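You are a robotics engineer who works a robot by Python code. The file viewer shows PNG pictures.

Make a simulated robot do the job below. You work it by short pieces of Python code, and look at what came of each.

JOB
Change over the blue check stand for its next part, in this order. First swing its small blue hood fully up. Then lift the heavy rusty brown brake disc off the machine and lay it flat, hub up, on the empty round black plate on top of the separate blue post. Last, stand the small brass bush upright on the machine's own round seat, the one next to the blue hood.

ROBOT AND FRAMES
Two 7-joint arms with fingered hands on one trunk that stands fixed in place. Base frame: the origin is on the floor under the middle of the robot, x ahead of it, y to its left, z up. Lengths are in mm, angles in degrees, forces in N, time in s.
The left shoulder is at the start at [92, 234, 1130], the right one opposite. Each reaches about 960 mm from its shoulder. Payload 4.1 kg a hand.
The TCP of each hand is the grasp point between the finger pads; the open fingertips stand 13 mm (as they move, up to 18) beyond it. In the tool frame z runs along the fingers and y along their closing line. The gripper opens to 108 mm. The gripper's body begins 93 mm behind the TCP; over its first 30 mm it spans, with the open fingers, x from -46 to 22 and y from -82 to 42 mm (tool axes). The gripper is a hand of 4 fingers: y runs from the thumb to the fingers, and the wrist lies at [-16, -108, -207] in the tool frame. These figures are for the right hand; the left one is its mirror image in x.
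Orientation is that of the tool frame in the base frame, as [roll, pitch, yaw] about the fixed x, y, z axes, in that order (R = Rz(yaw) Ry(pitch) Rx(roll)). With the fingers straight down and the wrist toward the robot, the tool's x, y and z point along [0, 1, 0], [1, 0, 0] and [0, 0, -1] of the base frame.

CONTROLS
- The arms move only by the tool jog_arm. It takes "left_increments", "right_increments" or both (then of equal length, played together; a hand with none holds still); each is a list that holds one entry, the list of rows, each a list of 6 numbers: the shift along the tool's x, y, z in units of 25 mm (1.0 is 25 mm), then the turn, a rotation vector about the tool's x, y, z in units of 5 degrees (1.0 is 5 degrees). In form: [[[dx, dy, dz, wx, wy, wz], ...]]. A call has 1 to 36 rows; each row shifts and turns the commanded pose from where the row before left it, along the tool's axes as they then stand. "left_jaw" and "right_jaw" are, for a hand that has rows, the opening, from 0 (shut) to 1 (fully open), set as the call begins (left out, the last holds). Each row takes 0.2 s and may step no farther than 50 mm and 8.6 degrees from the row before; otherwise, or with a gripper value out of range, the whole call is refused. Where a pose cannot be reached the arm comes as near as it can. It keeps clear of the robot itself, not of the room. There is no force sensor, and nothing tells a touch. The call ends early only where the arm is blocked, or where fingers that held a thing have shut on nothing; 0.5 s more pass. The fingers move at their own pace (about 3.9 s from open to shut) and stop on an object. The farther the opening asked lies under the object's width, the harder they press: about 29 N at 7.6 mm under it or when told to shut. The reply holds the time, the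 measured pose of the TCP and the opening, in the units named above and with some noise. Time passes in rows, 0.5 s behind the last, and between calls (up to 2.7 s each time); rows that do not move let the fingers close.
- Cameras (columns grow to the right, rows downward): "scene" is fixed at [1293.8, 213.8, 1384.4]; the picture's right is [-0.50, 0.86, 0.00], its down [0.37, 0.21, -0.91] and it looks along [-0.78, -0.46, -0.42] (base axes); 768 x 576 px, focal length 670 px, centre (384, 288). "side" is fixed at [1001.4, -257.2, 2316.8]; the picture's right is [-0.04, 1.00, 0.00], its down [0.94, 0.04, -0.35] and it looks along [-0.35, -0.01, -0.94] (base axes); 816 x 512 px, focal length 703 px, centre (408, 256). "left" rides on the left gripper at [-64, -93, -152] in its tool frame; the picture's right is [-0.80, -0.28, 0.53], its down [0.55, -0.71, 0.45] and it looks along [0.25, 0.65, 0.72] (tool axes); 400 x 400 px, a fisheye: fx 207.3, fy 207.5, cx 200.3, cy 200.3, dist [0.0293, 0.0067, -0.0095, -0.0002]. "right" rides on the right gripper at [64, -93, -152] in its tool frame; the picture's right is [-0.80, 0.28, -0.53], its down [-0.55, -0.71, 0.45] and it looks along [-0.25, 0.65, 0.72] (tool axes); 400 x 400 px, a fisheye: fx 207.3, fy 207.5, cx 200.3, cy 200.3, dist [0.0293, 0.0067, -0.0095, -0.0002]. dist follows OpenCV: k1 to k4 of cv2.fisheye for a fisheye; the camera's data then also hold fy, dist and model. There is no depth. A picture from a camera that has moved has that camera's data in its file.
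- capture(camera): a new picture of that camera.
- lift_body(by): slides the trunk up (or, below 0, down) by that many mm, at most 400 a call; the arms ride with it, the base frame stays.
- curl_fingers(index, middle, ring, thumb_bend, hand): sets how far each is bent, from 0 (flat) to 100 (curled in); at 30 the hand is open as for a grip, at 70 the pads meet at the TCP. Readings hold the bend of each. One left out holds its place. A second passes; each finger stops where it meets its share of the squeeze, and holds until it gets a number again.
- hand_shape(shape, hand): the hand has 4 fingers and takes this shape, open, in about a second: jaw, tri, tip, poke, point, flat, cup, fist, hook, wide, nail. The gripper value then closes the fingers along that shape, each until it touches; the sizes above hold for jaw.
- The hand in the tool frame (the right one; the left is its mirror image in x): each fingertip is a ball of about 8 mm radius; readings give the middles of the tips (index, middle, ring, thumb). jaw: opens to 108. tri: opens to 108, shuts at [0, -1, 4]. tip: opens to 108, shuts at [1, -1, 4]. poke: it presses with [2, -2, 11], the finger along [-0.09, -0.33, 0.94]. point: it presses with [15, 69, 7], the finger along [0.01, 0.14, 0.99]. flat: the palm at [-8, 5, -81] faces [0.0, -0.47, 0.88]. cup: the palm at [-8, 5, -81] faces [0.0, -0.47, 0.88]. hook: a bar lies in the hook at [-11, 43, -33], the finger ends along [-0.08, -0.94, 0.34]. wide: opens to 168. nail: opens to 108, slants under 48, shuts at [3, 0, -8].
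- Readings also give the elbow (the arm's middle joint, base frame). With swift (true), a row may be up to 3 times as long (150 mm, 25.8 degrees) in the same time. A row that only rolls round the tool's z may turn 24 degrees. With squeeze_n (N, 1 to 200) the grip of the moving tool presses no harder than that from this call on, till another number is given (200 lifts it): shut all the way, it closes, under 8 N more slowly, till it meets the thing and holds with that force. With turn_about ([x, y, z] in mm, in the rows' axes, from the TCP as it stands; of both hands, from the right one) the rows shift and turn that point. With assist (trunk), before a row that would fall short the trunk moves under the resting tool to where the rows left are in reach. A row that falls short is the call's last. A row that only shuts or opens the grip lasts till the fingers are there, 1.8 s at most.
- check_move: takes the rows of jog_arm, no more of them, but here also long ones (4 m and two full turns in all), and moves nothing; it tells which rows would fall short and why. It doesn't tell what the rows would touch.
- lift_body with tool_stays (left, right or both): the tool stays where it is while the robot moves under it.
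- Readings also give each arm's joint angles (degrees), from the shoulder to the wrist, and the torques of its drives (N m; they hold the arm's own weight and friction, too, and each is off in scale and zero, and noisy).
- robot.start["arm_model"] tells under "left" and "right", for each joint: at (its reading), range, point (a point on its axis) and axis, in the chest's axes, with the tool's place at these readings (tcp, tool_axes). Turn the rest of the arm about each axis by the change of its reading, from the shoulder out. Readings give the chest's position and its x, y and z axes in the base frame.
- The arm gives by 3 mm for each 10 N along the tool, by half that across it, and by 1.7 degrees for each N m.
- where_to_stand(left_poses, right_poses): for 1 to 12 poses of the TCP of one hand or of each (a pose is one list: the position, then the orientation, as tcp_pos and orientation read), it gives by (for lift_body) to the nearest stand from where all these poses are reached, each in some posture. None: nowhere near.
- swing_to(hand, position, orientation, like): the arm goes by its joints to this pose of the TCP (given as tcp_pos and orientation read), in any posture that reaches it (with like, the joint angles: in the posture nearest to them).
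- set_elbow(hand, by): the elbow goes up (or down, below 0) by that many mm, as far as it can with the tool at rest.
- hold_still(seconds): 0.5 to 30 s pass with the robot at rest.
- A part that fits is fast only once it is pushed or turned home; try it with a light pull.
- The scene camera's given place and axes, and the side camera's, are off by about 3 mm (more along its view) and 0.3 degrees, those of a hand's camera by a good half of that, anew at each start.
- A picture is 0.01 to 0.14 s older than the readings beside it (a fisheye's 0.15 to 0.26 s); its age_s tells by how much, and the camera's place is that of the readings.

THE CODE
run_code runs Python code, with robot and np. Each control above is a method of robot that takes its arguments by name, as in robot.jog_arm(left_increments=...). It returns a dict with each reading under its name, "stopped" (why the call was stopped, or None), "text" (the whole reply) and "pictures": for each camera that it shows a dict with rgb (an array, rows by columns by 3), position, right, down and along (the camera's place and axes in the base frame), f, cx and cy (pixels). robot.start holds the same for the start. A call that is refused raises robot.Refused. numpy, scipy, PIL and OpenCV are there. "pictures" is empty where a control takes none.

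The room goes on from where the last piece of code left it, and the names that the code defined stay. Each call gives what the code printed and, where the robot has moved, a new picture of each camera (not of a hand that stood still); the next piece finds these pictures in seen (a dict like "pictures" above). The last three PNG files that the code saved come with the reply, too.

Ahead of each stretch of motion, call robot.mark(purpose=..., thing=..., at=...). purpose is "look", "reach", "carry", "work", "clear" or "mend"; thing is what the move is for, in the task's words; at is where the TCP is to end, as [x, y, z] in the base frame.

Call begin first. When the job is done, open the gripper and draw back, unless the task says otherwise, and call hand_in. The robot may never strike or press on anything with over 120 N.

Request:
begin()

```text
The code runs in /workdir/runs/start0.
time_s: 0.0
left_tcp_pos: [647.3, 186.5, 1201.4]
left_orientation: [-179.9, 0.0, 90.1]
left_gripper_width: 107.4
left_shape: jaw
left_bend: [30.0, 30.0, 30.0, 30.0]
left_fingertips: [[-8.6, 60.6, 3.9], [9.8, 62.2, 3.6], [28.0, 61.6, 0.2], [8.1, -61.5, 2.1]]
left_joint angles: [83.9, 52.3, -34.2, 108.2, 69.6, -111.4, 61.6]
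left_joint torques: [16.3, 6.47, 6.12, -0.53, -0.8, 0.45, -0.14]
left_elbow: [415.2, 434.9, 1185.2]
right_tcp_pos: [478.1, -393.7, 1205.6]
right_orientation: [-180.0, 0.0, 90.2]
right_gripper_width: 108.0
right_shape: jaw
right_bend: [30.0, 30.0, 30.0, 30.0]
right_fingertips: [[8.8, 60.4, 4.1], [-9.7, 62.1, 4.2], [-28.2, 61.6, 0.6], [-6.3, -61.4, 2.3]]
right_joint angles: [12.8, 122.7, 11.3, 101.8, -64.8, 69.7, -159.0]
right_joint torques: [9.09, 14.13, 7.4, -5.4, 0.48, -0.5, 0.15]
right_elbow: [81.5, -558.6, 1326.6]
trunk travel left (down, up): [-618.0, 322.0]
chest position: [4.3, -0.9, 1109.9]
chest axes: [[1.0, 0.0004, -0.0034], [-0.0004, 1.0, 0.0009], [0.0034, -0.0009, 1.0]]
at 0 s; pictures: scene, right, left, side
```

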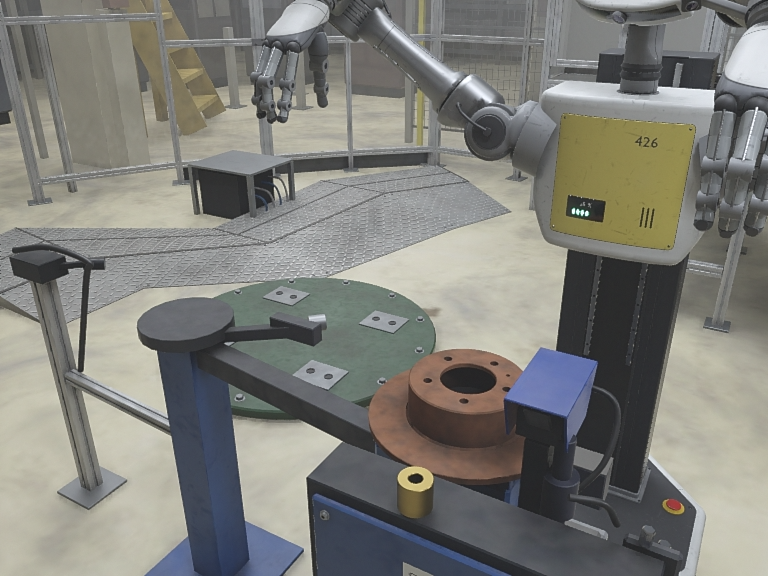

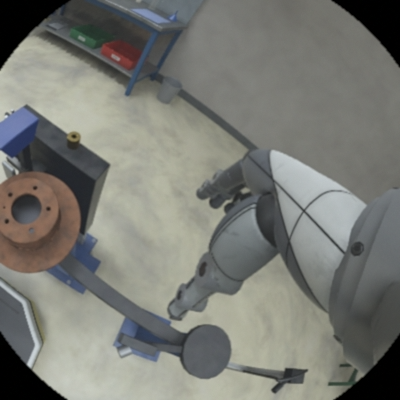

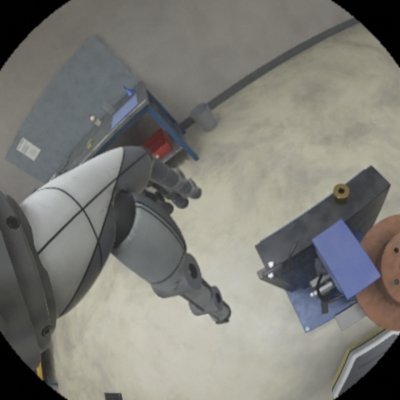

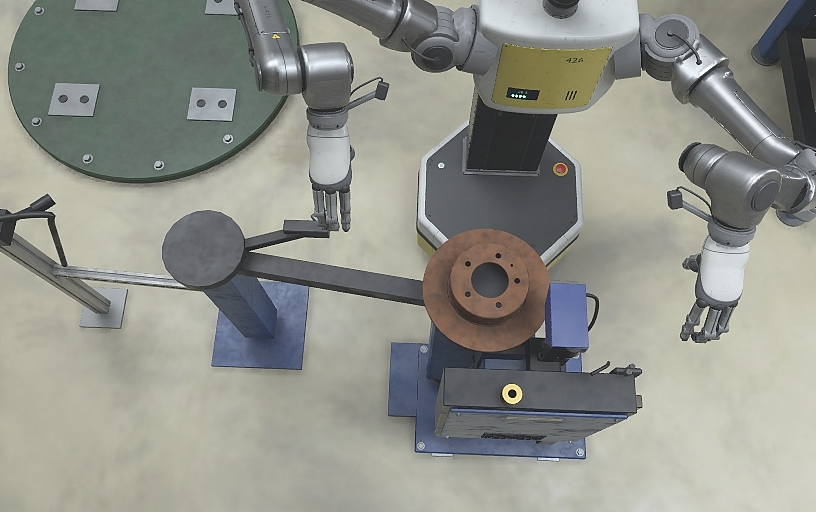

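```python
from PIL import Image
import numpy as np, cv2, os
S=robot.start
print(S.keys())
for k,v in S['pictures'].items():
    print(k,{a:(b if a!='rgb' else b.shape) for a,b in v.items()})
print(S['arm_model'])
def crop(p,box,sc,name):
    im=Image.fromarray(p['rgb'] if isinstance(p,dict) else p).crop(box)
    im=im.resize((int(im.width*sc),int(im.height*sc)),Image.BICUBIC); im.save(name)
crop(S['pictures']['scene'],(340,310,700,576),3.5,'a.png')
crop(S['pictures']['side'],(400,210,660,470),4.5,'b.png')
crop(S['pictures']['left'],(240,150,400,350),5,'c.png')
print(os.getcwd())
```

```text
dict_keys(['stopped', 'text', 'time_s', 'left_tcp_pos', 'left_orientation', 'left_gripper_width', 'left_shape', 'left_bend', 'left_fingertips', 'left_joint angles', 'left_joint torques', 'left_elbow', 'right_tcp_pos', 'right_orientation', 'right_gripper_width', 'right_shape', 'right_bend', 'right_fingertips', 'right_joint angles', 'right_joint torques', 'right_elbow', 'trunk travel left (down, up)', 'chest position', 'chest axes', 'pictures', 'arm_model'])
scene {'position': array([1293.8,  213.8, 1384.4]), 'right': array([-0.5028,  0.8644,  0.    ]), 'down': array([ 0.3662,  0.213 , -0.9058]), 'along': array([-0.783 , -0.4554, -0.4237]), 'f': 669.6, 'cx': 384.0, 'cy': 288.0, 'age_s': 0.075, 'rgb': (576, 768, 3)}
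right {'position': array([ 385.8, -331.6, 1357.6]), 'right': array([ 0.286 , -0.7976,  0.5311]), 'down': array([-0.7053, -0.5504, -0.4467]), 'along': array([ 0.6486, -0.2468, -0.72  ]), 'f': 207.3, 'cx': 200.3, 'cy': 200.3, 'fy': 207.5, 'dist': array([ 0.0293,  0.0067, -0.0095, -0.0002]), 'model': 'fisheye', 'age_s': 0.188, 'rgb': (400, 400, 3)}
left {'position': array([ 554.1,  120.3, 1351.7]), 'right': array([-0.2825, -0.7977, -0.5329]), 'down': array([-0.7072,  0.5485, -0.4461]), 'along': array([ 0.6481,  0.2508, -0.7191]), 'f': 207.3, 'cx': 200.3, 'cy': 200.3, 'fy': 207.5, 'dist': array([ 0.0293,  0.0067, -0.0095, -0.0002]), 'model': 'fisheye', 'age_s': 0.201, 'rgb': (400, 400, 3)}
side {'position': array([1001.4, -257.2, 2316.8]), 'right': array([-0.0402,  0.9992,  0.    ]), 'down': array([ 0.937 ,  0.0377, -0.3472]), 'along': array([-0.3469, -0.014 , -0.9378]), 'f': 703.4, 'cx': 408.0, 'cy': 256.0, 'age_s': 0.085, 'rgb': (512, 816, 3)}
{'left': {'at': [83.88, 52.3, -34.21, 108.24, 69.65, -111.4, 61.58], 'range': [[-66.0, 170.0], [-23.0, 147.0], [-147.0, 147.0], [2.0, 144.0], [-164.0, 164.0], [-115.0, 115.0], [-172.0, 172.0]], 'point': [[66.3, 166.7, 0.4], [87.8, 234.5, 19.0], [181.2, 300.6, 29.2], [412.0, 433.6, 72.5], [454.4, 357.8, 140.4], [529.7, 205.3, 300.8], [563.0, 205.3, 257.0]], 'axis': [[0.001, -0.9556, -0.2947], [0.1033, -0.293, 0.9505], [-0.8131, -0.5754, -0.089], [0.4157, -0.4668, -0.7806], [-0.1326, 0.818, -0.5598], [-0.699, -0.4776, -0.5323], [-0.6059, 0.0002, 0.7955]], 'slides': [False, False, False, False, False, False, False], 'tcp': [639.0, 189.0, 94.4], 'tool_axes': [[-0.0014, 1.0, -0.0013], [1.0, 0.0014, 0.0051], [0.0051, -0.0013, -1.0]]}, 'right': {'at': [12.79, 122.67, 11.3, 101.76, -64.81, 69.68, -159.0], 'range': [[-66.0, 170.0], [-23.0, 147.0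], [-147.0, 147.0], [2.0, 144.0], [-164.0, 164.0], [-115.0, 115.0], [-172.0, 172.0]], 'point': [[66.3, -164.7, 0.7], [71.1, -238.1, 1.3], [64.1, -335.0, 62.6], [76.6, -555.7, 217.4], [176.3, -545.0, 263.1], [361.2, -408.5, 306.0], [394.5, -408.5, 262.2]], 'axis': [[-0.001, -0.9551, 0.2964], [-0.9745, -0.0656, -0.2146], [-0.0609, -0.8433, 0.534], [-0.4028, 0.5102, 0.7599], [0.9065, 0.3371, 0.2542], [-0.2859, 0.9331, -0.2181], [0.6062, -0.0002, -0.7953]], 'slides': [False, False, False, False, False, False, False], 'tcp': [470.5, -392.4, 99.6], 'tool_axes': [[-0.0009, 1.0, -0.0009], [1.0, 0.0009, 0.0054], [0.0054, -0.0009, -1.0]]}}
/workdir/runs/start0
at 0 s; pictures: a.png, b.png, c.png
```

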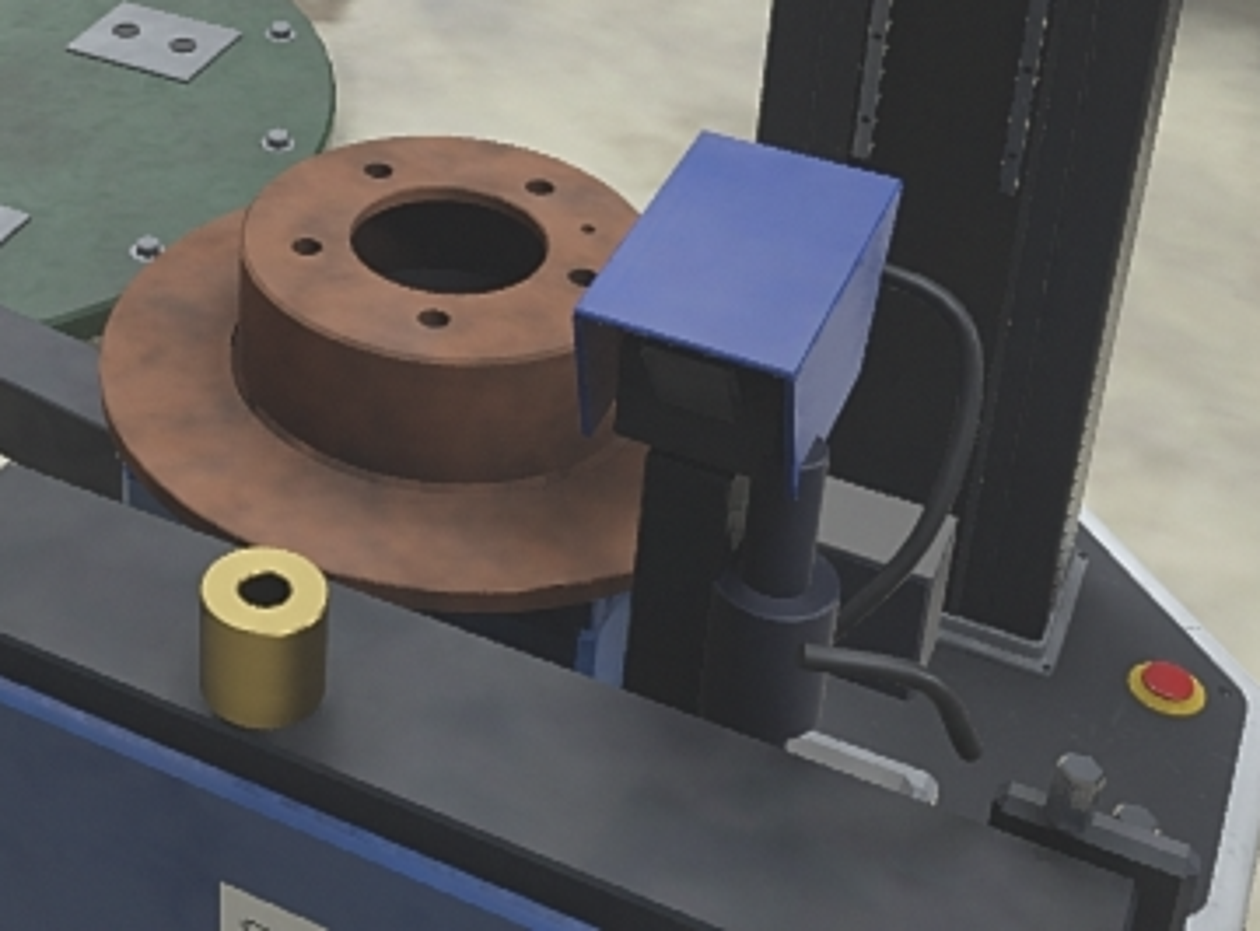

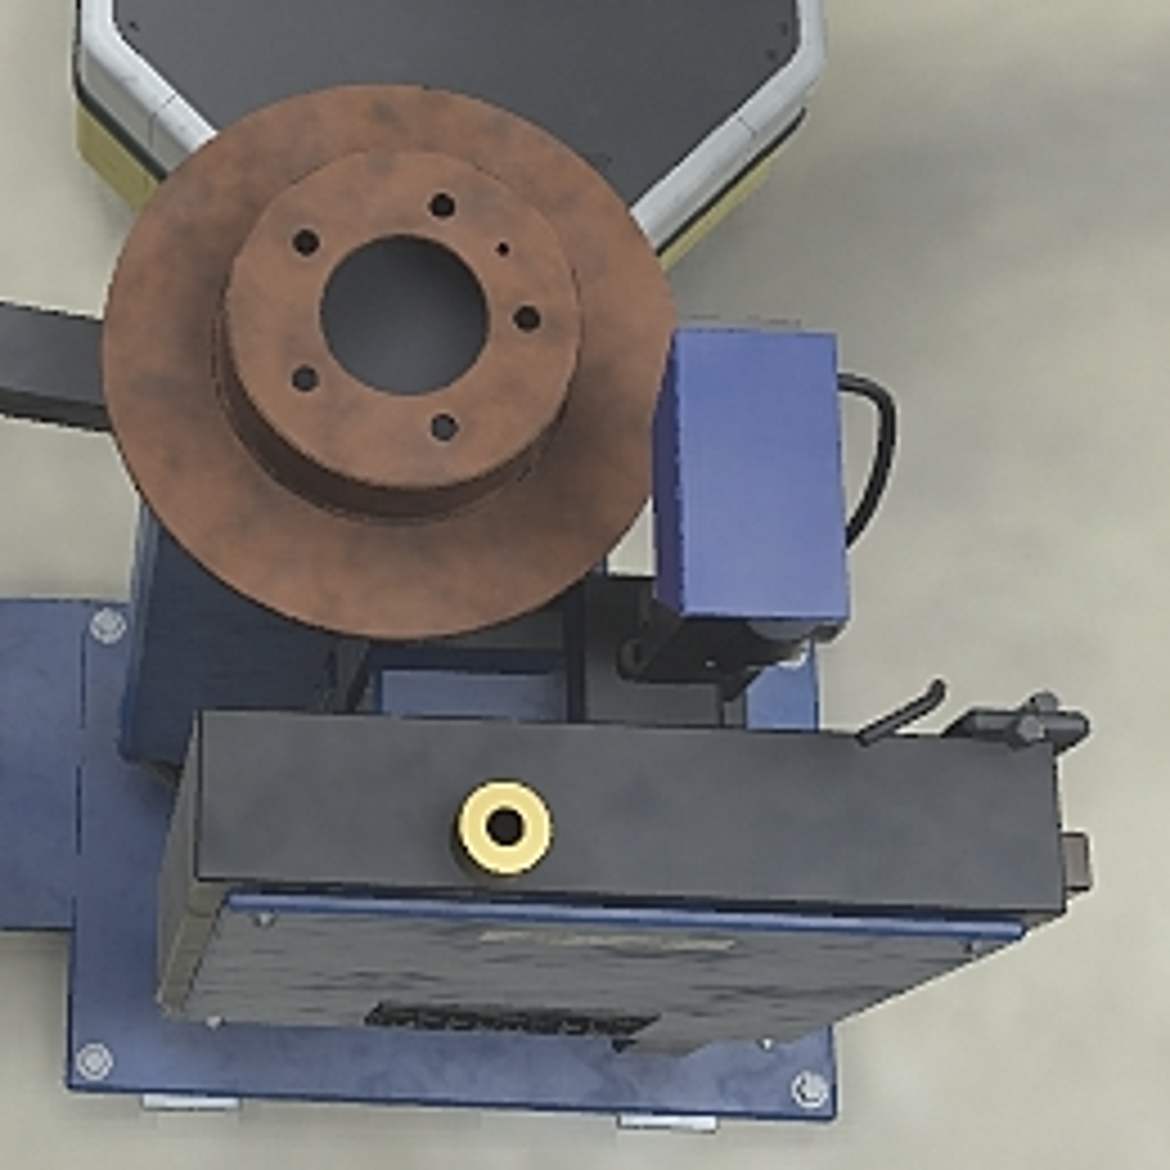

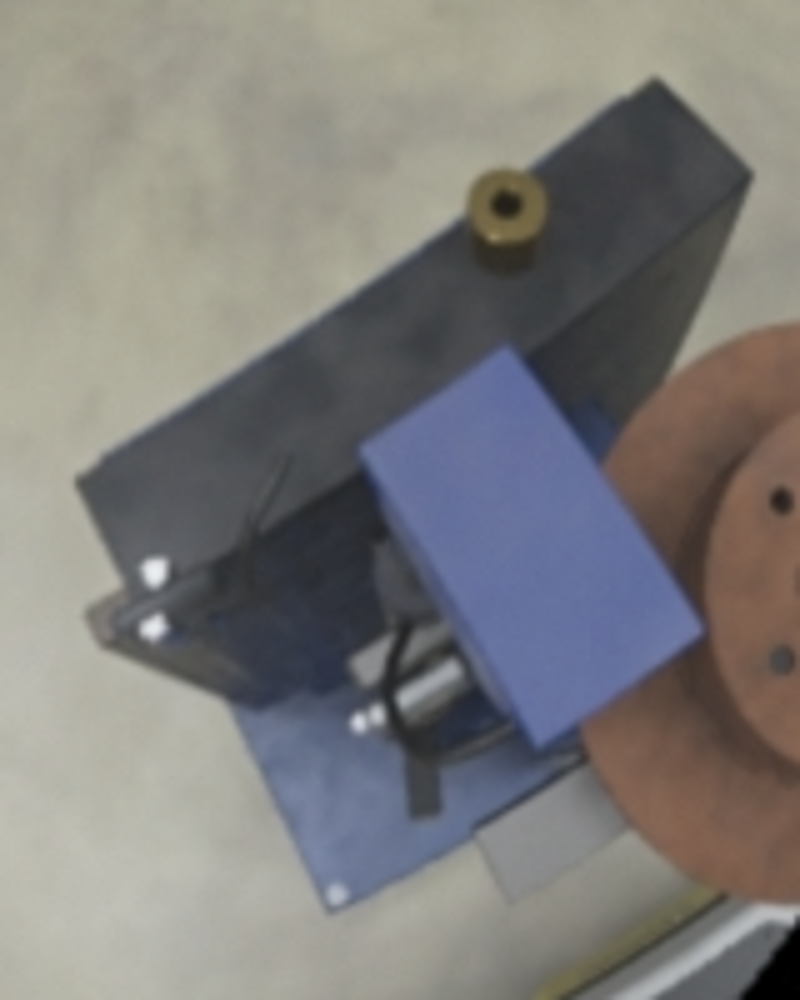

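```python
from scipy.spatial.transform import Rotation as Rot
def ray(p,u,v):
    if p.get('model')=='fisheye':
        K=np.array([[p['f'],0,p['cx']],[0,p['fy'],p['cy']],[0,0,1]])
        x=(u-p['cx'])/p['f']; y=(v-p['cy'])/p['fy']; td=np.hypot(x,y); t=td; k=p['dist']
        for _ in range(20):
            t=td/(1+k[0]*t**2+k[1]*t**4+k[2]*t**6+k[3]*t**8)
        d=np.array([x/td*np.sin(t),y/td*np.sin(t),np.cos(t)])
    else:
        d=np.array([(u-p['cx'])/p['f'],(v-p['cy'])/p['f'],1.])
    d=d[0]*np.array(p['right'])+d[1]*np.array(p['down'])+d[2]*np.array(p['along'])
    return np.array(p['position'],float),d/np.linalg.norm(d)
def proj(p,X):
    X=np.atleast_2d(X)-np.array(p['position'])
    x=X@np.array(p['right']);y=X@np.array(p['down']);z=X@np.array(p['along'])
    if p.get('model')=='fisheye':
        r=np.hypot(x,y); t=np.arctan2(r,z); k=p['dist']
        td=t*(1+k[0]*t**2+k[1]*t**4+k[2]*t**6+k[3]*t**8)
        return np.c_[p['cx']+p['f']*td*x/r,p['cy']+p['fy']*td*y/r]
    return np.c_[p['cx']+p['f']*x/z,p['cy']+p['f']*y/z]
def tri(*obs):
    A=np.zeros((3,3));b=np.zeros(3);R=[]
    for p,u,v in obs:
        o,d=ray(p,u,v);M=np.eye(3)-np.outer(d,d);A+=M;b+=M@o;R.append((o,M))
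    X=np.linalg.solve(A,b)
    return X.round(1),[round(float(np.linalg.norm(M@(X-o))),1) for o,M in R]
def onz(p,u,v,z):
    o,d=ray(p,u,v);return o+d*(z-o[2])/d[2]
def avg(cam,n=12):
    ps=[]
    for i in range(n):
        r=robot.capture(camera=cam); ps.append(r['pictures'][cam])
    p=dict(ps[-1]); p['rgb']=np.mean([q['rgb'].astype(float) for q in ps],0).round().astype(np.uint8)
    for k in ('position','right','down','along'): p[k]=np.mean([q[k] for q in ps],0)
    return p
P0={c:avg(c) for c in ('scene','side','left','right')}
print(robot.capture(camera='side')['text'])
def gcrop(p,box,sc,name,gam=1.0,grid=10,pts=None):
    from PIL import ImageDraw
    a=(255*(p['rgb']/255.)**gam).astype(np.uint8)
    im=Image.fromarray(a).crop(box); im=im.resize((int(im.width*sc),int(im.height*sc)),Image.BICUBIC)
    d=ImageDraw.Draw(im)
    if grid:
        for u in range(-(-box[0]//grid)*grid,box[2],grid):
            x=(u-box[0]+.5)*sc; d.line([(x,0),(x,8)],fill=(255,0,0)); d.text((x+2,8),str(u),fill=(255,255,0))
        for v in range(-(-box[1]//grid)*grid,box[3],grid):
            y=(v-box[1]+.5)*sc; d.line([(0,y),(8,y)],fill=(255,0,0)); d.text((10,y-5),str(v),fill=(255,255,0))
    if pts is not None:
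        for u,v in proj(p,np.array(pts,float)):
            x=(u-box[0]+.5)*sc;y=(v-box[1]+.5)*sc; d.ellipse([x-1.5,y-1.5,x+1.5,y+1.5],fill=(0,255,0))
    im.save(name)
gcrop(P0['scene'],(490,335,640,545),6,'a.png',0.6)
gcrop(P0['side'],(515,265,625,385),9,'b.png',0.6)
gcrop(P0['right'],(0,90,130,290),6,'c.png',0.7)
```

```text
taken
at 0 s; pictures: a.png, b.png, c.png
```

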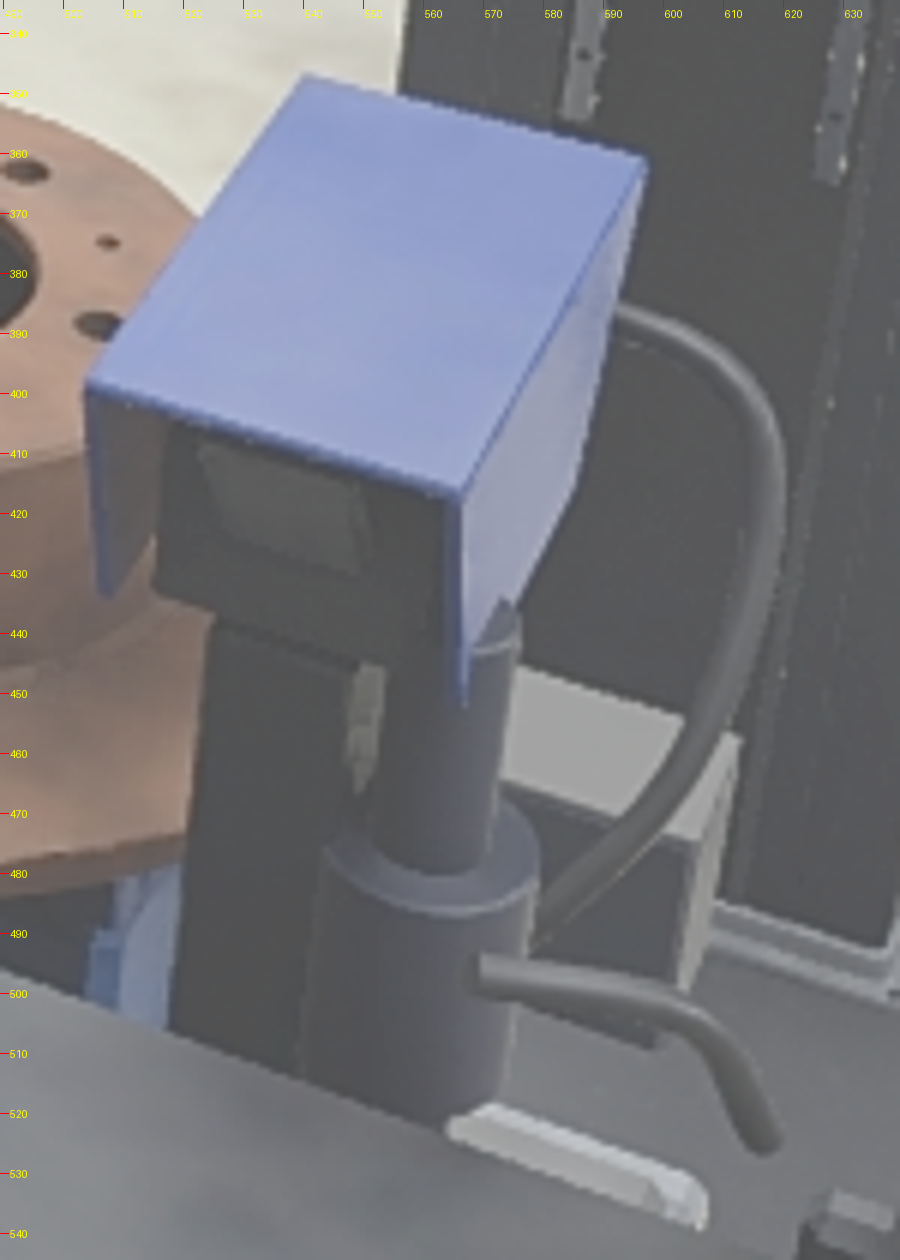

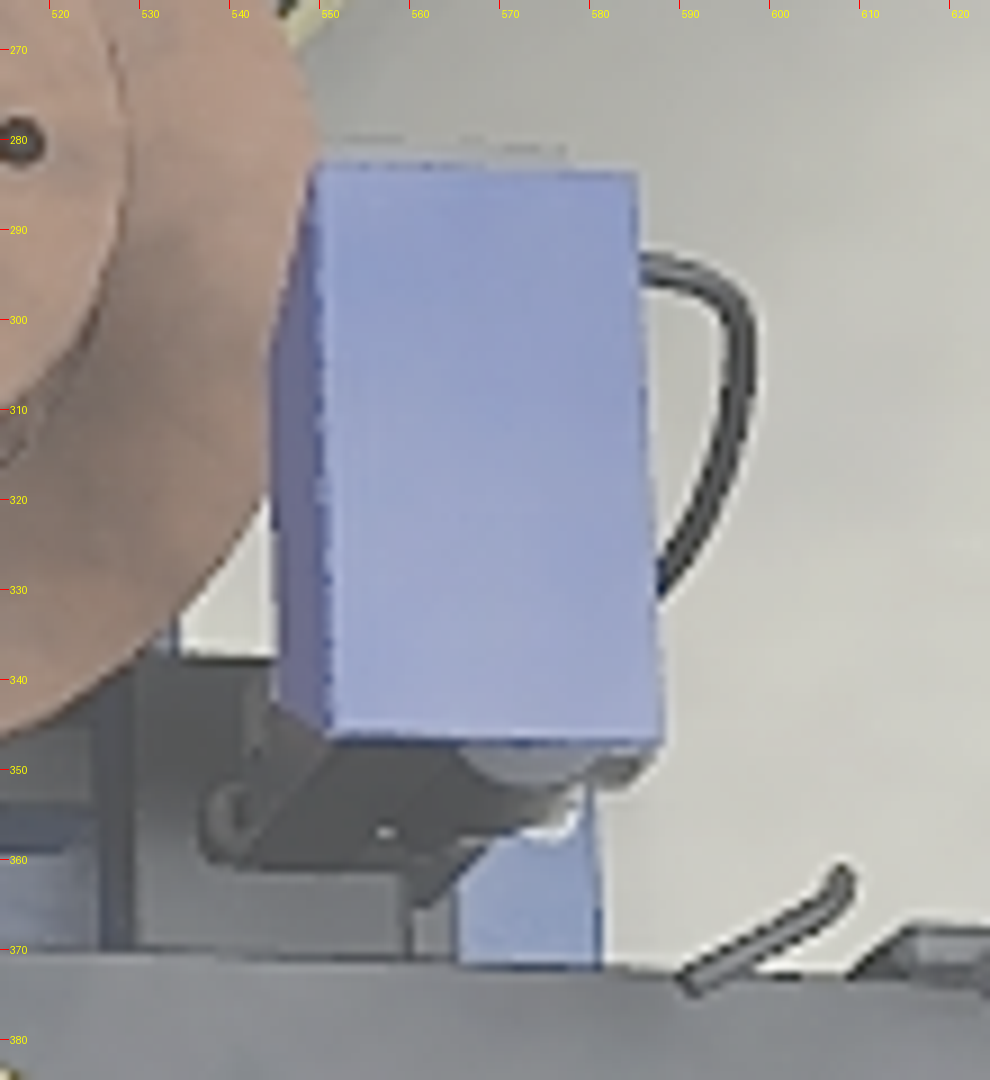

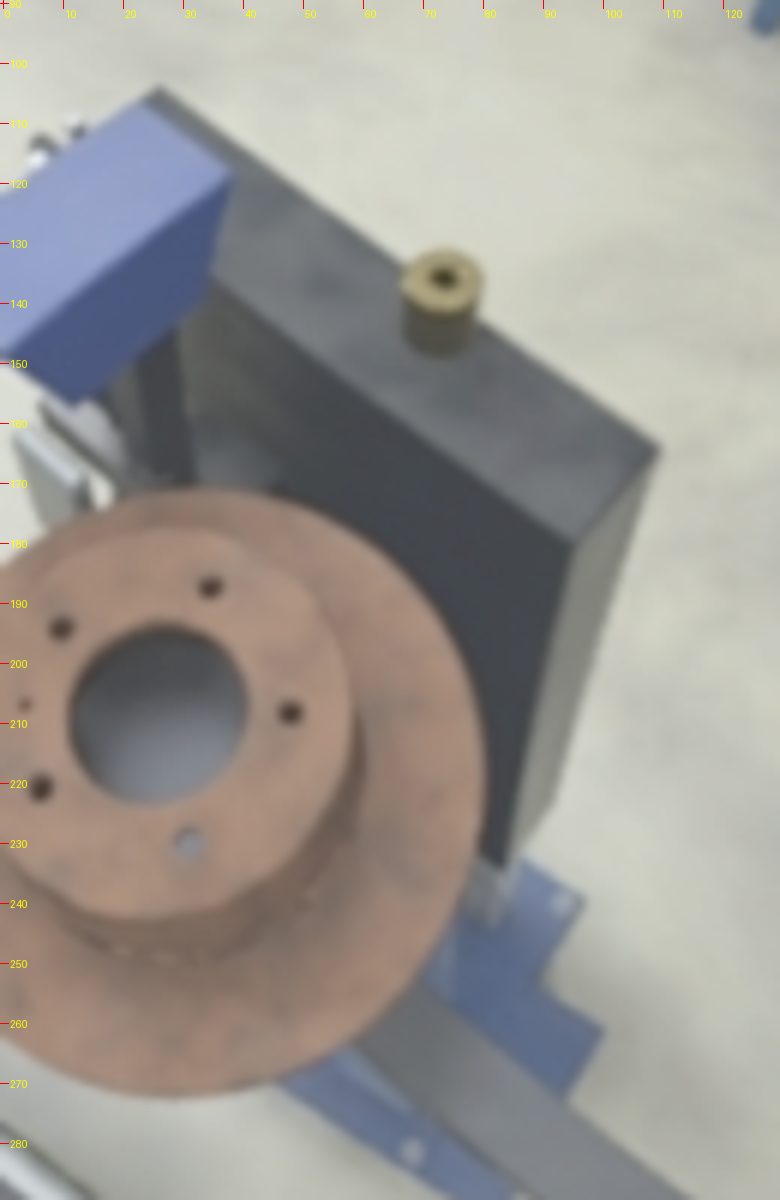

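```python
sc,sd,L,Rr=P0['scene'],P0['side'],P0['left'],P0['right']
obs={
'A':[(sc,540.5,346.7),(sd,549.3,282.6),(L,380.1,275.5)],
'B':[(sc,597.3,361),(sd,585.2,283.8),(L,347.5,298.9)],
'C':[(sc,566.2,416.3),(sd,588,346.6),(L,311.5,239.5),(Rr,23.3,106.7)],
'D':[(sc,503.8,397.7),(sd,551.3,345.8),(L,341.1,218.5),(Rr,38.3,118.5)],
'Dlow':[(sc,507,434),(sd,545,342),(Rr,34,139)],
'bushtop':[(sc,415.2,478.3),(sd,511.7,393.3),(L,340.8,190.4),(Rr,73.4,135.8)],
'h1':[(sc,463.6,400.5),(sd,498.1,304.6),(Rr,34.5,187.3)],
'h2':[(sc,427.1,379.8),(sd,467.3,293.7),(Rr,47.8,208.2)],
'h3':[(sc,447.5,358.4),(sd,467.5,263.3),(Rr,31,230)],
'h4':[(sc,493.8,362.9),(sd,497.8,255.1),(Rr,6.2,220.7)],
'h5':[(sc,506,388.5),(sd,516.6,280.2),(Rr,9.7,194.2)],
'cab1':[(sc,343,442),(sd,443.7,367.5),(Rr,94.5,180),(L,390,184.5)],
'cab2':[(sc,307.5,477),(sd,442.5,405),(Rr,109.5,164.5),(L,370.7,165)],
}
for k,o in obs.items(): print(k,tri(*o),tri(*o[:2]))
gcrop(sc,(120,280,340,420),5.5,'a.png',0.6)
gcrop(sd,(150,195,340,315),6,'b.png',0.6)
gcrop(L,(290,200,400,340),9,'c.png',0.6)
```

```text
A (array([542.1,  11.4, 949.9]), [1.1, 1.8, 1.4]) (array([542.8,  12.1, 950. ]), [1.3, 1.3])
B (array([541.8,  83.4, 950.6]), [1.0, 2.8, 2.7]) (array([542.7,  84.8, 950.7]), [1.5, 1.5])
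C (array([672.7,  82.5, 947.1]), [0.6, 3.9, 1.3, 3.2]) (array([673. ,  84.4, 949.1]), [1.7, 1.7])
D (array([672.9,  11.1, 947.5]), [0.3, 2.7, 1.9, 1.5]) (array([674.1,  12.4, 949.1]), [1.2, 1.2])
Dlow (array([651.9,  12.1, 883.7]), [0.4, 2.1, 1.8]) (array([650.7,  12.7, 883. ]), [1.2, 1.2])
bushtop (array([755.9, -56.3, 864.6]), [1.6, 2.2, 2.6, 2.0]) (array([757.1, -55.4, 865.2]), [1.6, 1.6])
h1 (array([562.1, -80.9, 845.6]), [1.9, 2.0, 0.7]) (array([563.5, -80.6, 847.2]), [1.8, 1.8])
h2 (array([ 540.3, -148.2,  845.8]), [2.6, 2.2, 0.9]) (array([ 541.8, -148. ,  847.3]), [2.2, 2.2])
h3 (array([ 470.1, -148.7,  845.8]), [2.3, 2.4, 0.5]) (array([ 471. , -148.4,  846.8]), [2.3, 2.3])
h4 (array([448. , -81.6, 846.4]), [1.9, 2.5, 0.8]) (array([449. , -81.1, 847.6]), [2.1, 2.1])
h5 (array([504.8, -40.3, 846.1]), [1.8, 2.3, 0.7]) (array([506.1, -39.9, 847.7]), [1.9, 1.9])
cab1 (array([ 699.2, -193.3,  823.9]), [1.8, 0.8, 3.4, 2.6]) (array([ 700.4, -193.5,  823.5]), [0.6, 0.6])
cab2 (array([ 778.2, -194.5,  822.4]), [0.9, 1.3, 3.3, 2.8]) (array([ 779.6, -194. ,  823.3]), [0.4, 0.4])
at 0 s; pictures: a.png, b.png, c.png
```

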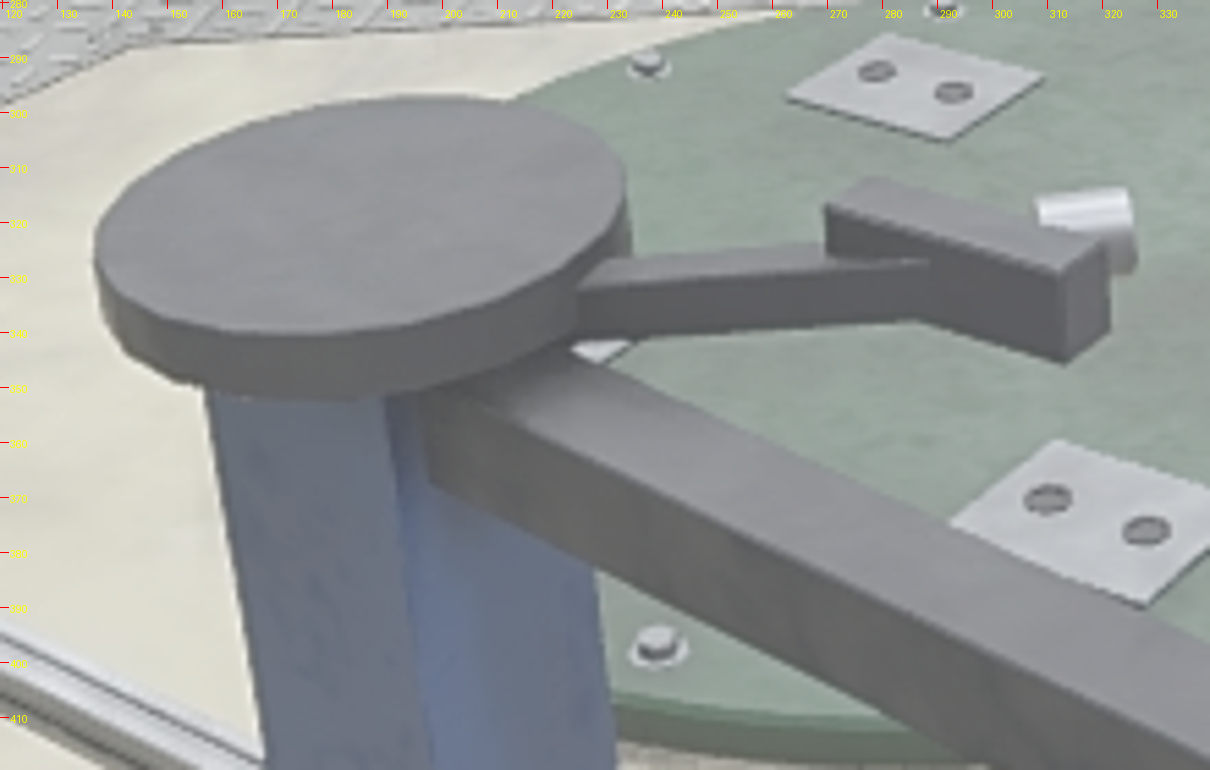

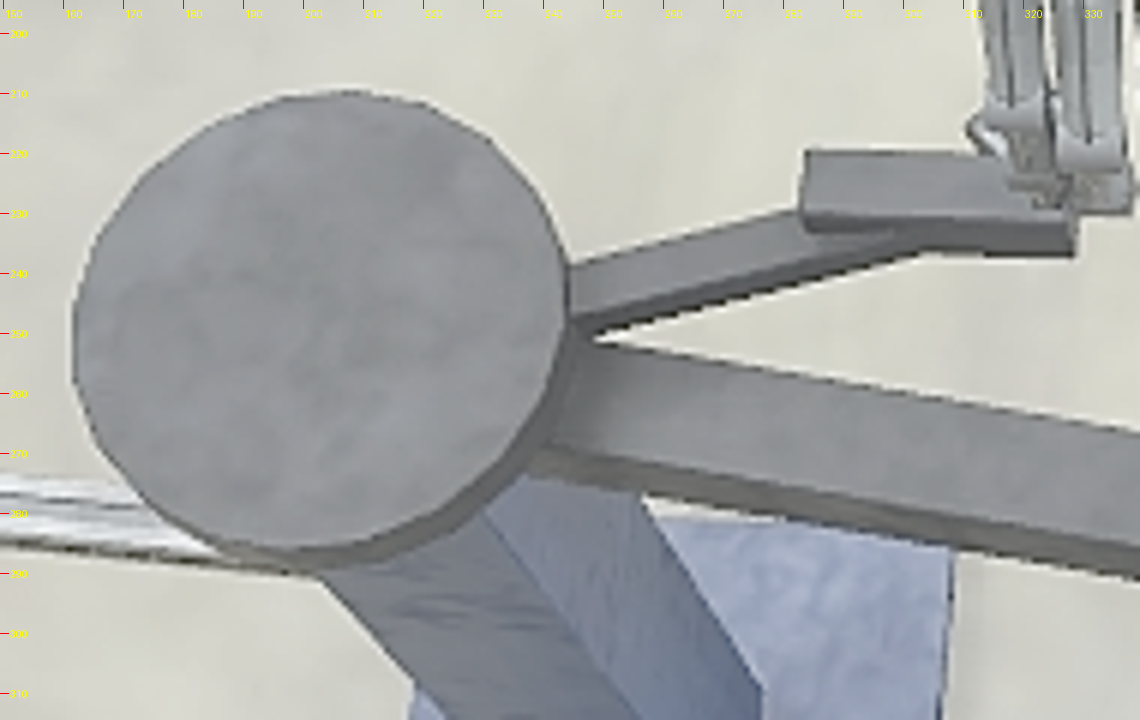

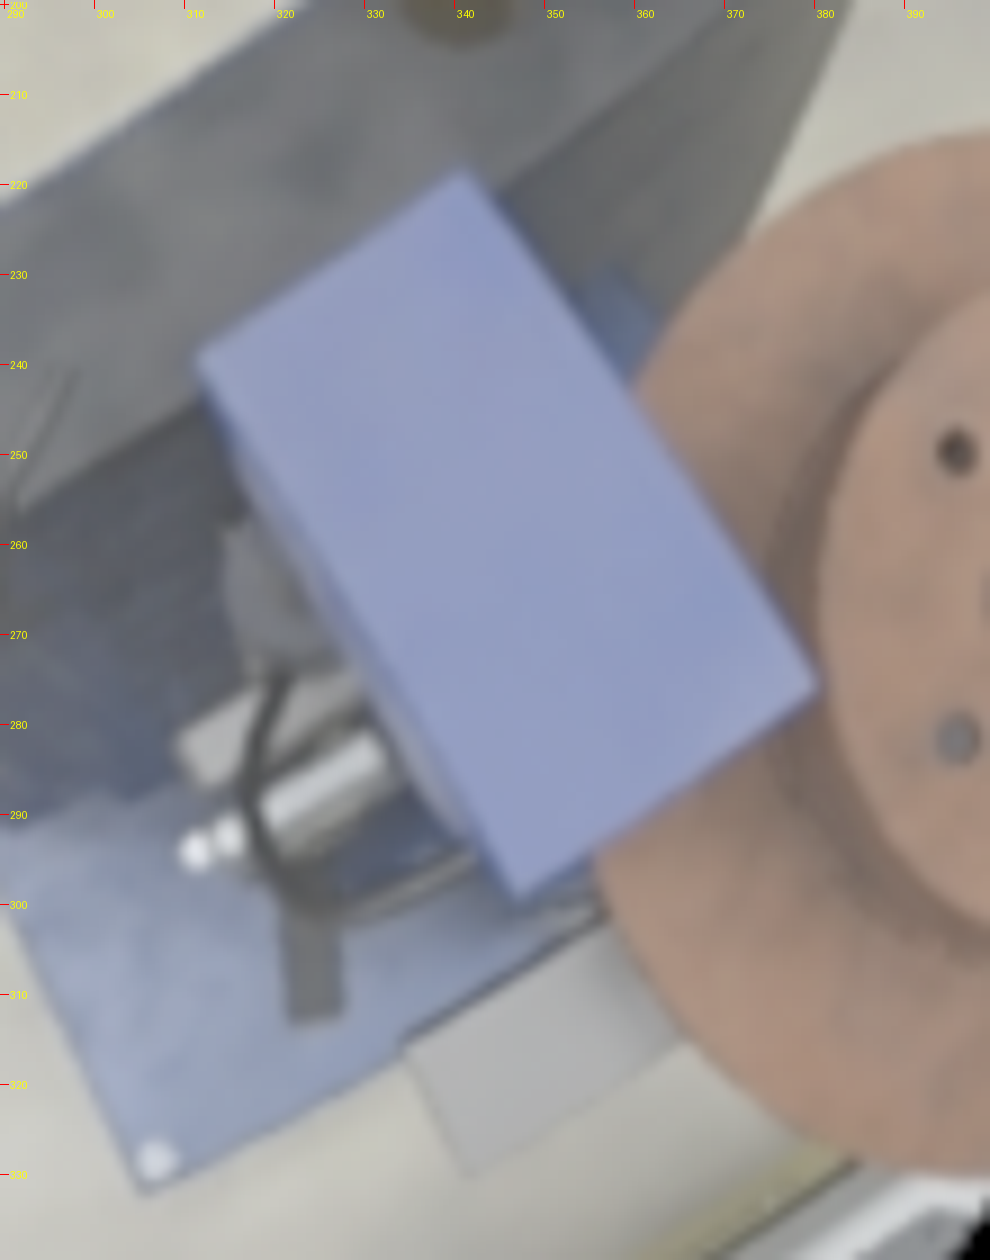

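```python
def ony(p,u,v,y):
    o,d=ray(p,u,v);return o+d*(y-o[1])/d[1]
def onx(p,u,v,x):
    o,d=ray(p,u,v);return o+d*(x-o[0])/d[0]
print('side plate +y',[ony(sc,*q,83.5).round() for q in [(597.3,361),(585.5,415),(567,452),(566.2,416.3)]])
print('side plate -y',[ony(Rr,*q,11.5).round() for q in [(38.3,118.5),(34,139),(12,157),(0,149)]],[ony(sd,*q,12.5).round() for q in [(549.3,282.6),(544.3,303),(545,342)]])
def circ(c,r,n=60): 
    t=np.linspace(0,2*np.pi,n,endpoint=False); return np.c_[c[0]+r*np.cos(t),c[1]+r*np.sin(t),np.full(n,c[2])]
from scipy.optimize import least_squares
def fitcirc(obs,x0):
    def res(x):
        return [np.linalg.norm(onz(p,u,v,x[2])[:2]-x[:2])-x[3] for p,u,v in obs]
    r=least_squares(res,x0);return r.x.round(1),np.round(r.fun,1)
pl=[(sc,137,325),(sc,147,310.5),(sc,195,296.7),(sc,233,313),(sc,211,332.5),(sc,172,340),(sc,147,336),
(sd,161.5,252),(sd,207,209.5),(sd,244,243),(sd,200,285.7),(sd,231.5,218),(sd,172,277),(sd,231,274)]
print('plate',fitcirc(pl,[480,-700,800,88]))
pts=np.r_[circ([505.5,-100,846.5],86),circ([505.5,-100,846.5],41),circ([505.5,-100,785],143),circ([505.5,-100,785],87),circ([505.5,-100,773],143)]
gcrop(sc,(355,335,545,525),6,'a.png',0.6,pts=pts)
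gcrop(sd,(410,220,570,360),7,'b.png',0.6,pts=pts)
gcrop(sc,(230,0,400,140),7,'c.png',0.8)
```

```text
side plate +y [array([543.,  84., 950.]), array([566.,  84., 883.]), array([646.,  84., 881.]), array([677.,  84., 951.])]
side plate -y [array([673.,  12., 945.]), array([654.,  12., 882.]), array([571.,  12., 885.]), array([543.,  12., 943.])] [array([543.,  12., 954.]), array([569.,  12., 894.]), array([652.,  12., 889.])]
plate (array([ 413.3, -780. ,  727.5,   99.3]), array([ 2.9,  0.5, -1.6, -5.1, -3.7,  1. ,  3.6, -2.3,  3. ,  2.4, -3.7,
        3.2, -1.9,  1.6]))
at 0 s; pictures: a.png, b.png, c.png
```

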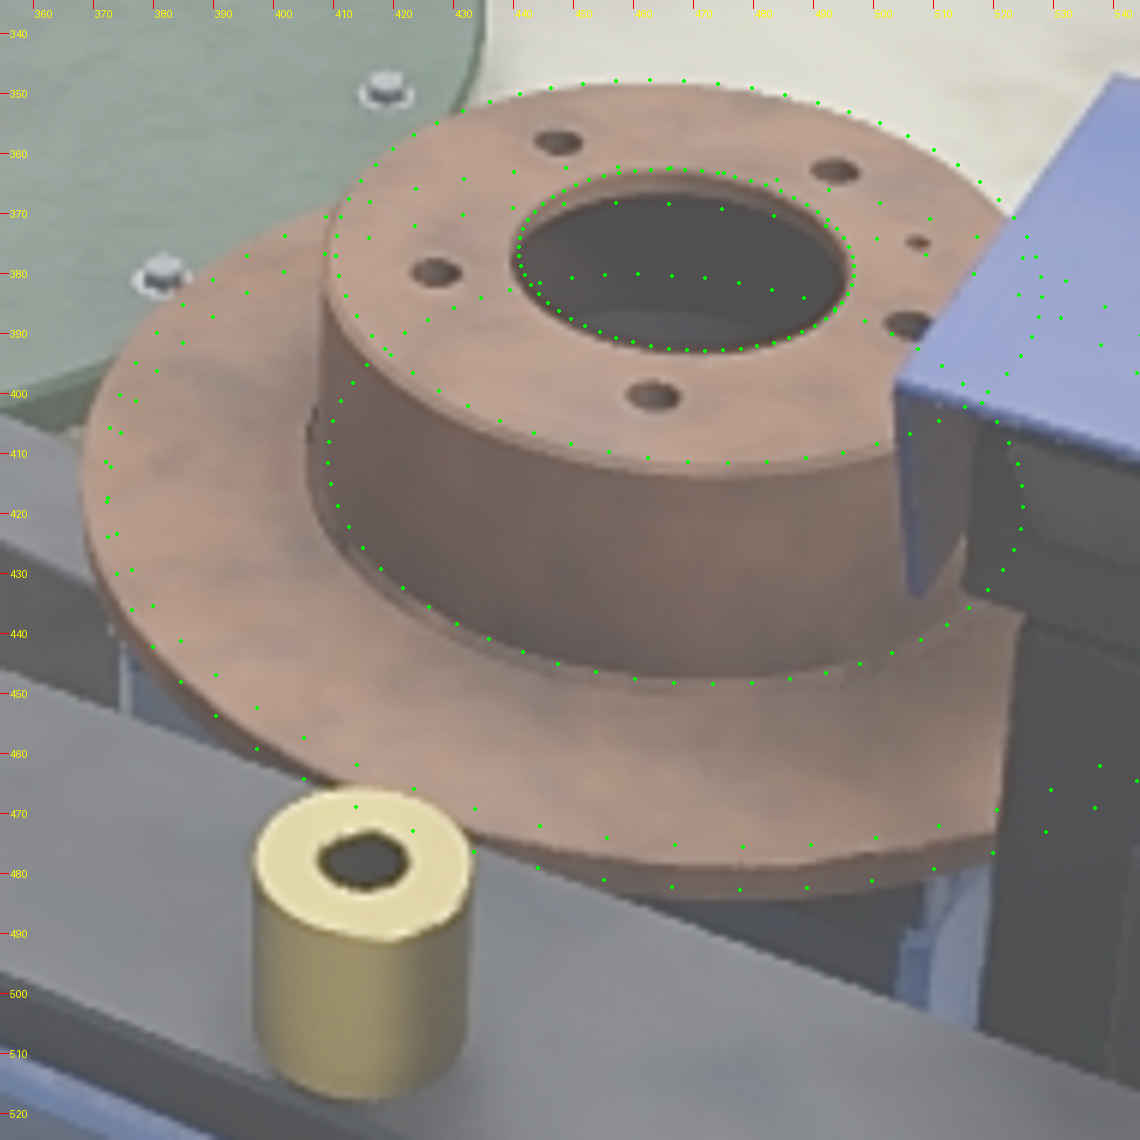

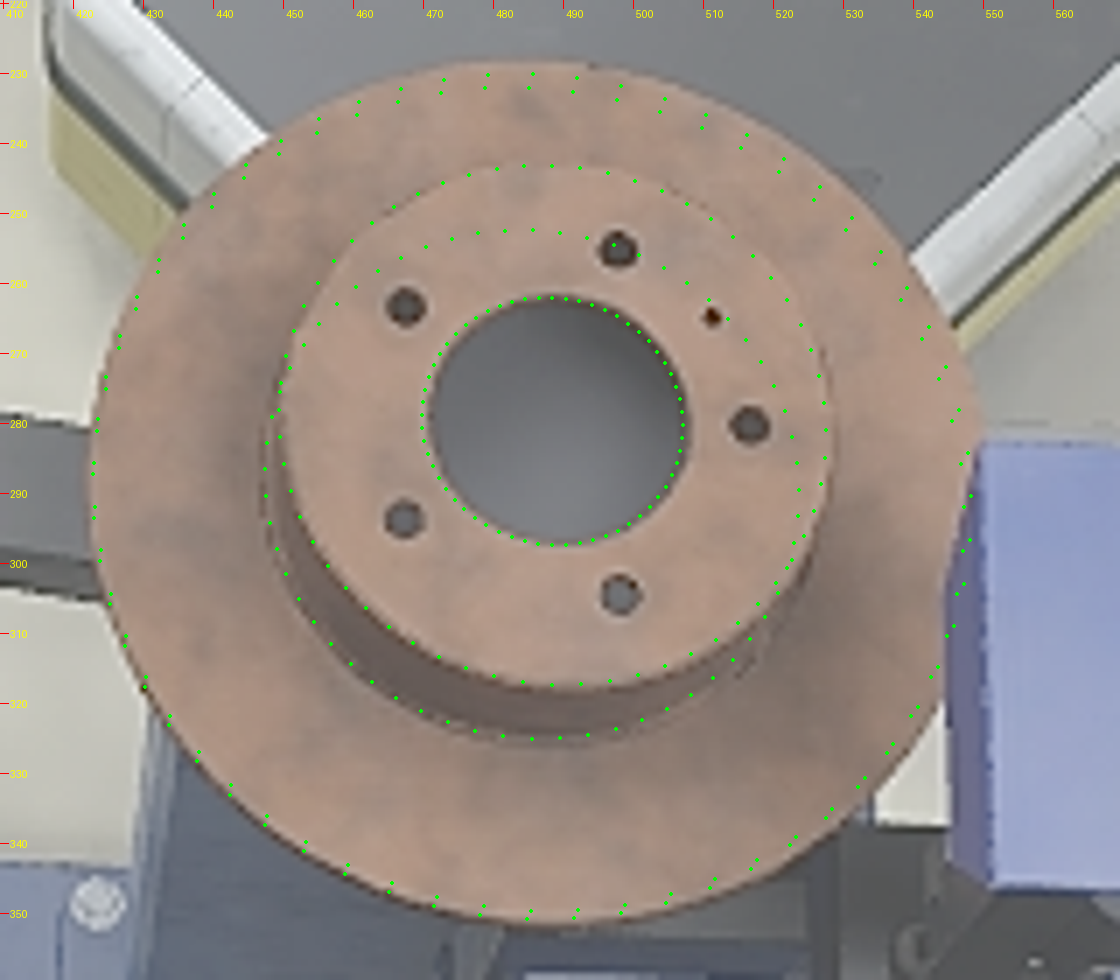

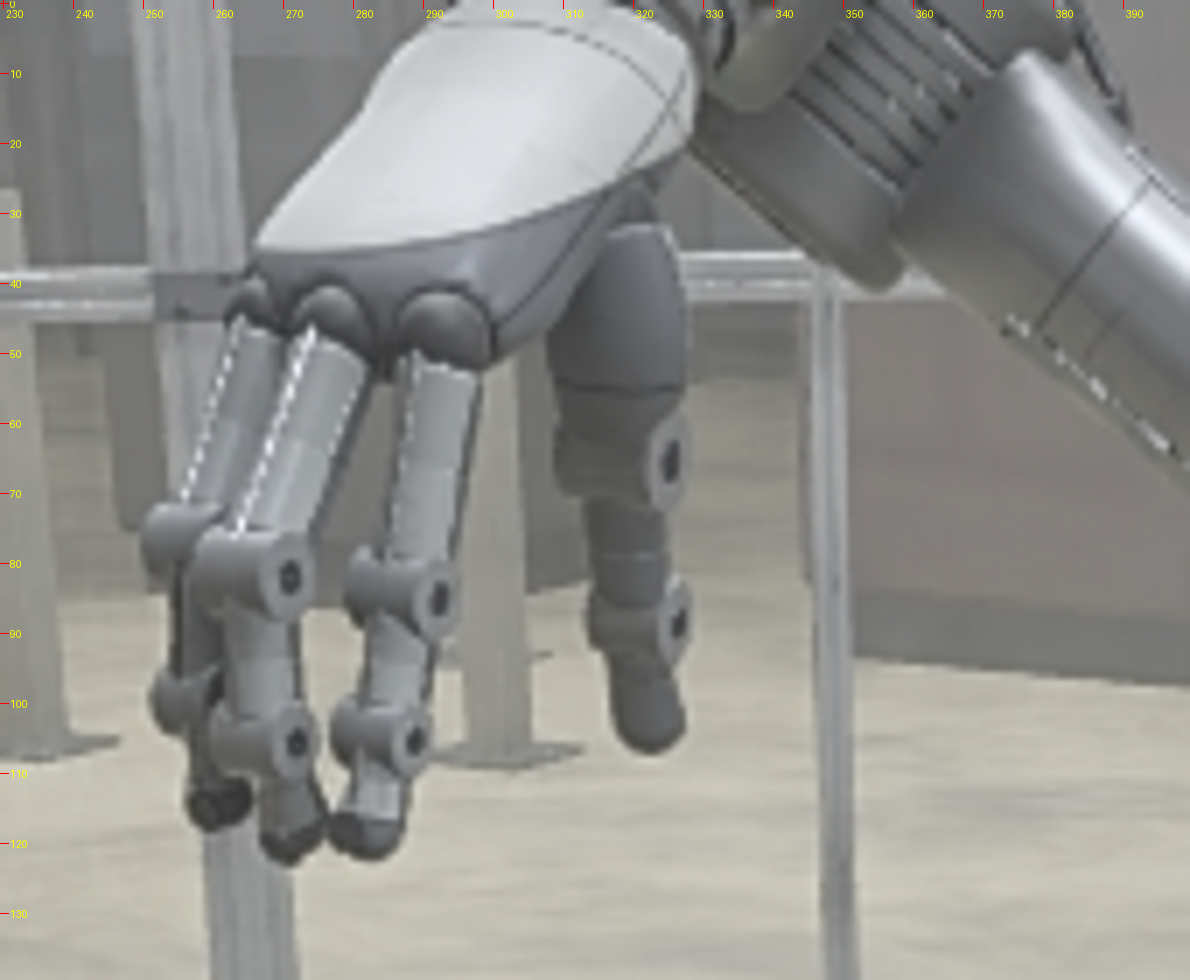

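```python
gcrop(Rr,(100,295,320,400),5.5,'a.png',0.7)
gcrop(sc,(0,230,330,576),3.3,'b.png',0.7,grid=20)
gcrop(sd,(0,180,340,380),3.6,'c.png',0.7,grid=20)
print(tri((sc,185,318.3),(sd,202.7,247.6),(Rr,206,352)))
```

```text
(array([ 411.1, -780.8,  719.5]), [7.9, 2.1, 7.3])
at 0 s; pictures: a.png, b.png, c.png
```

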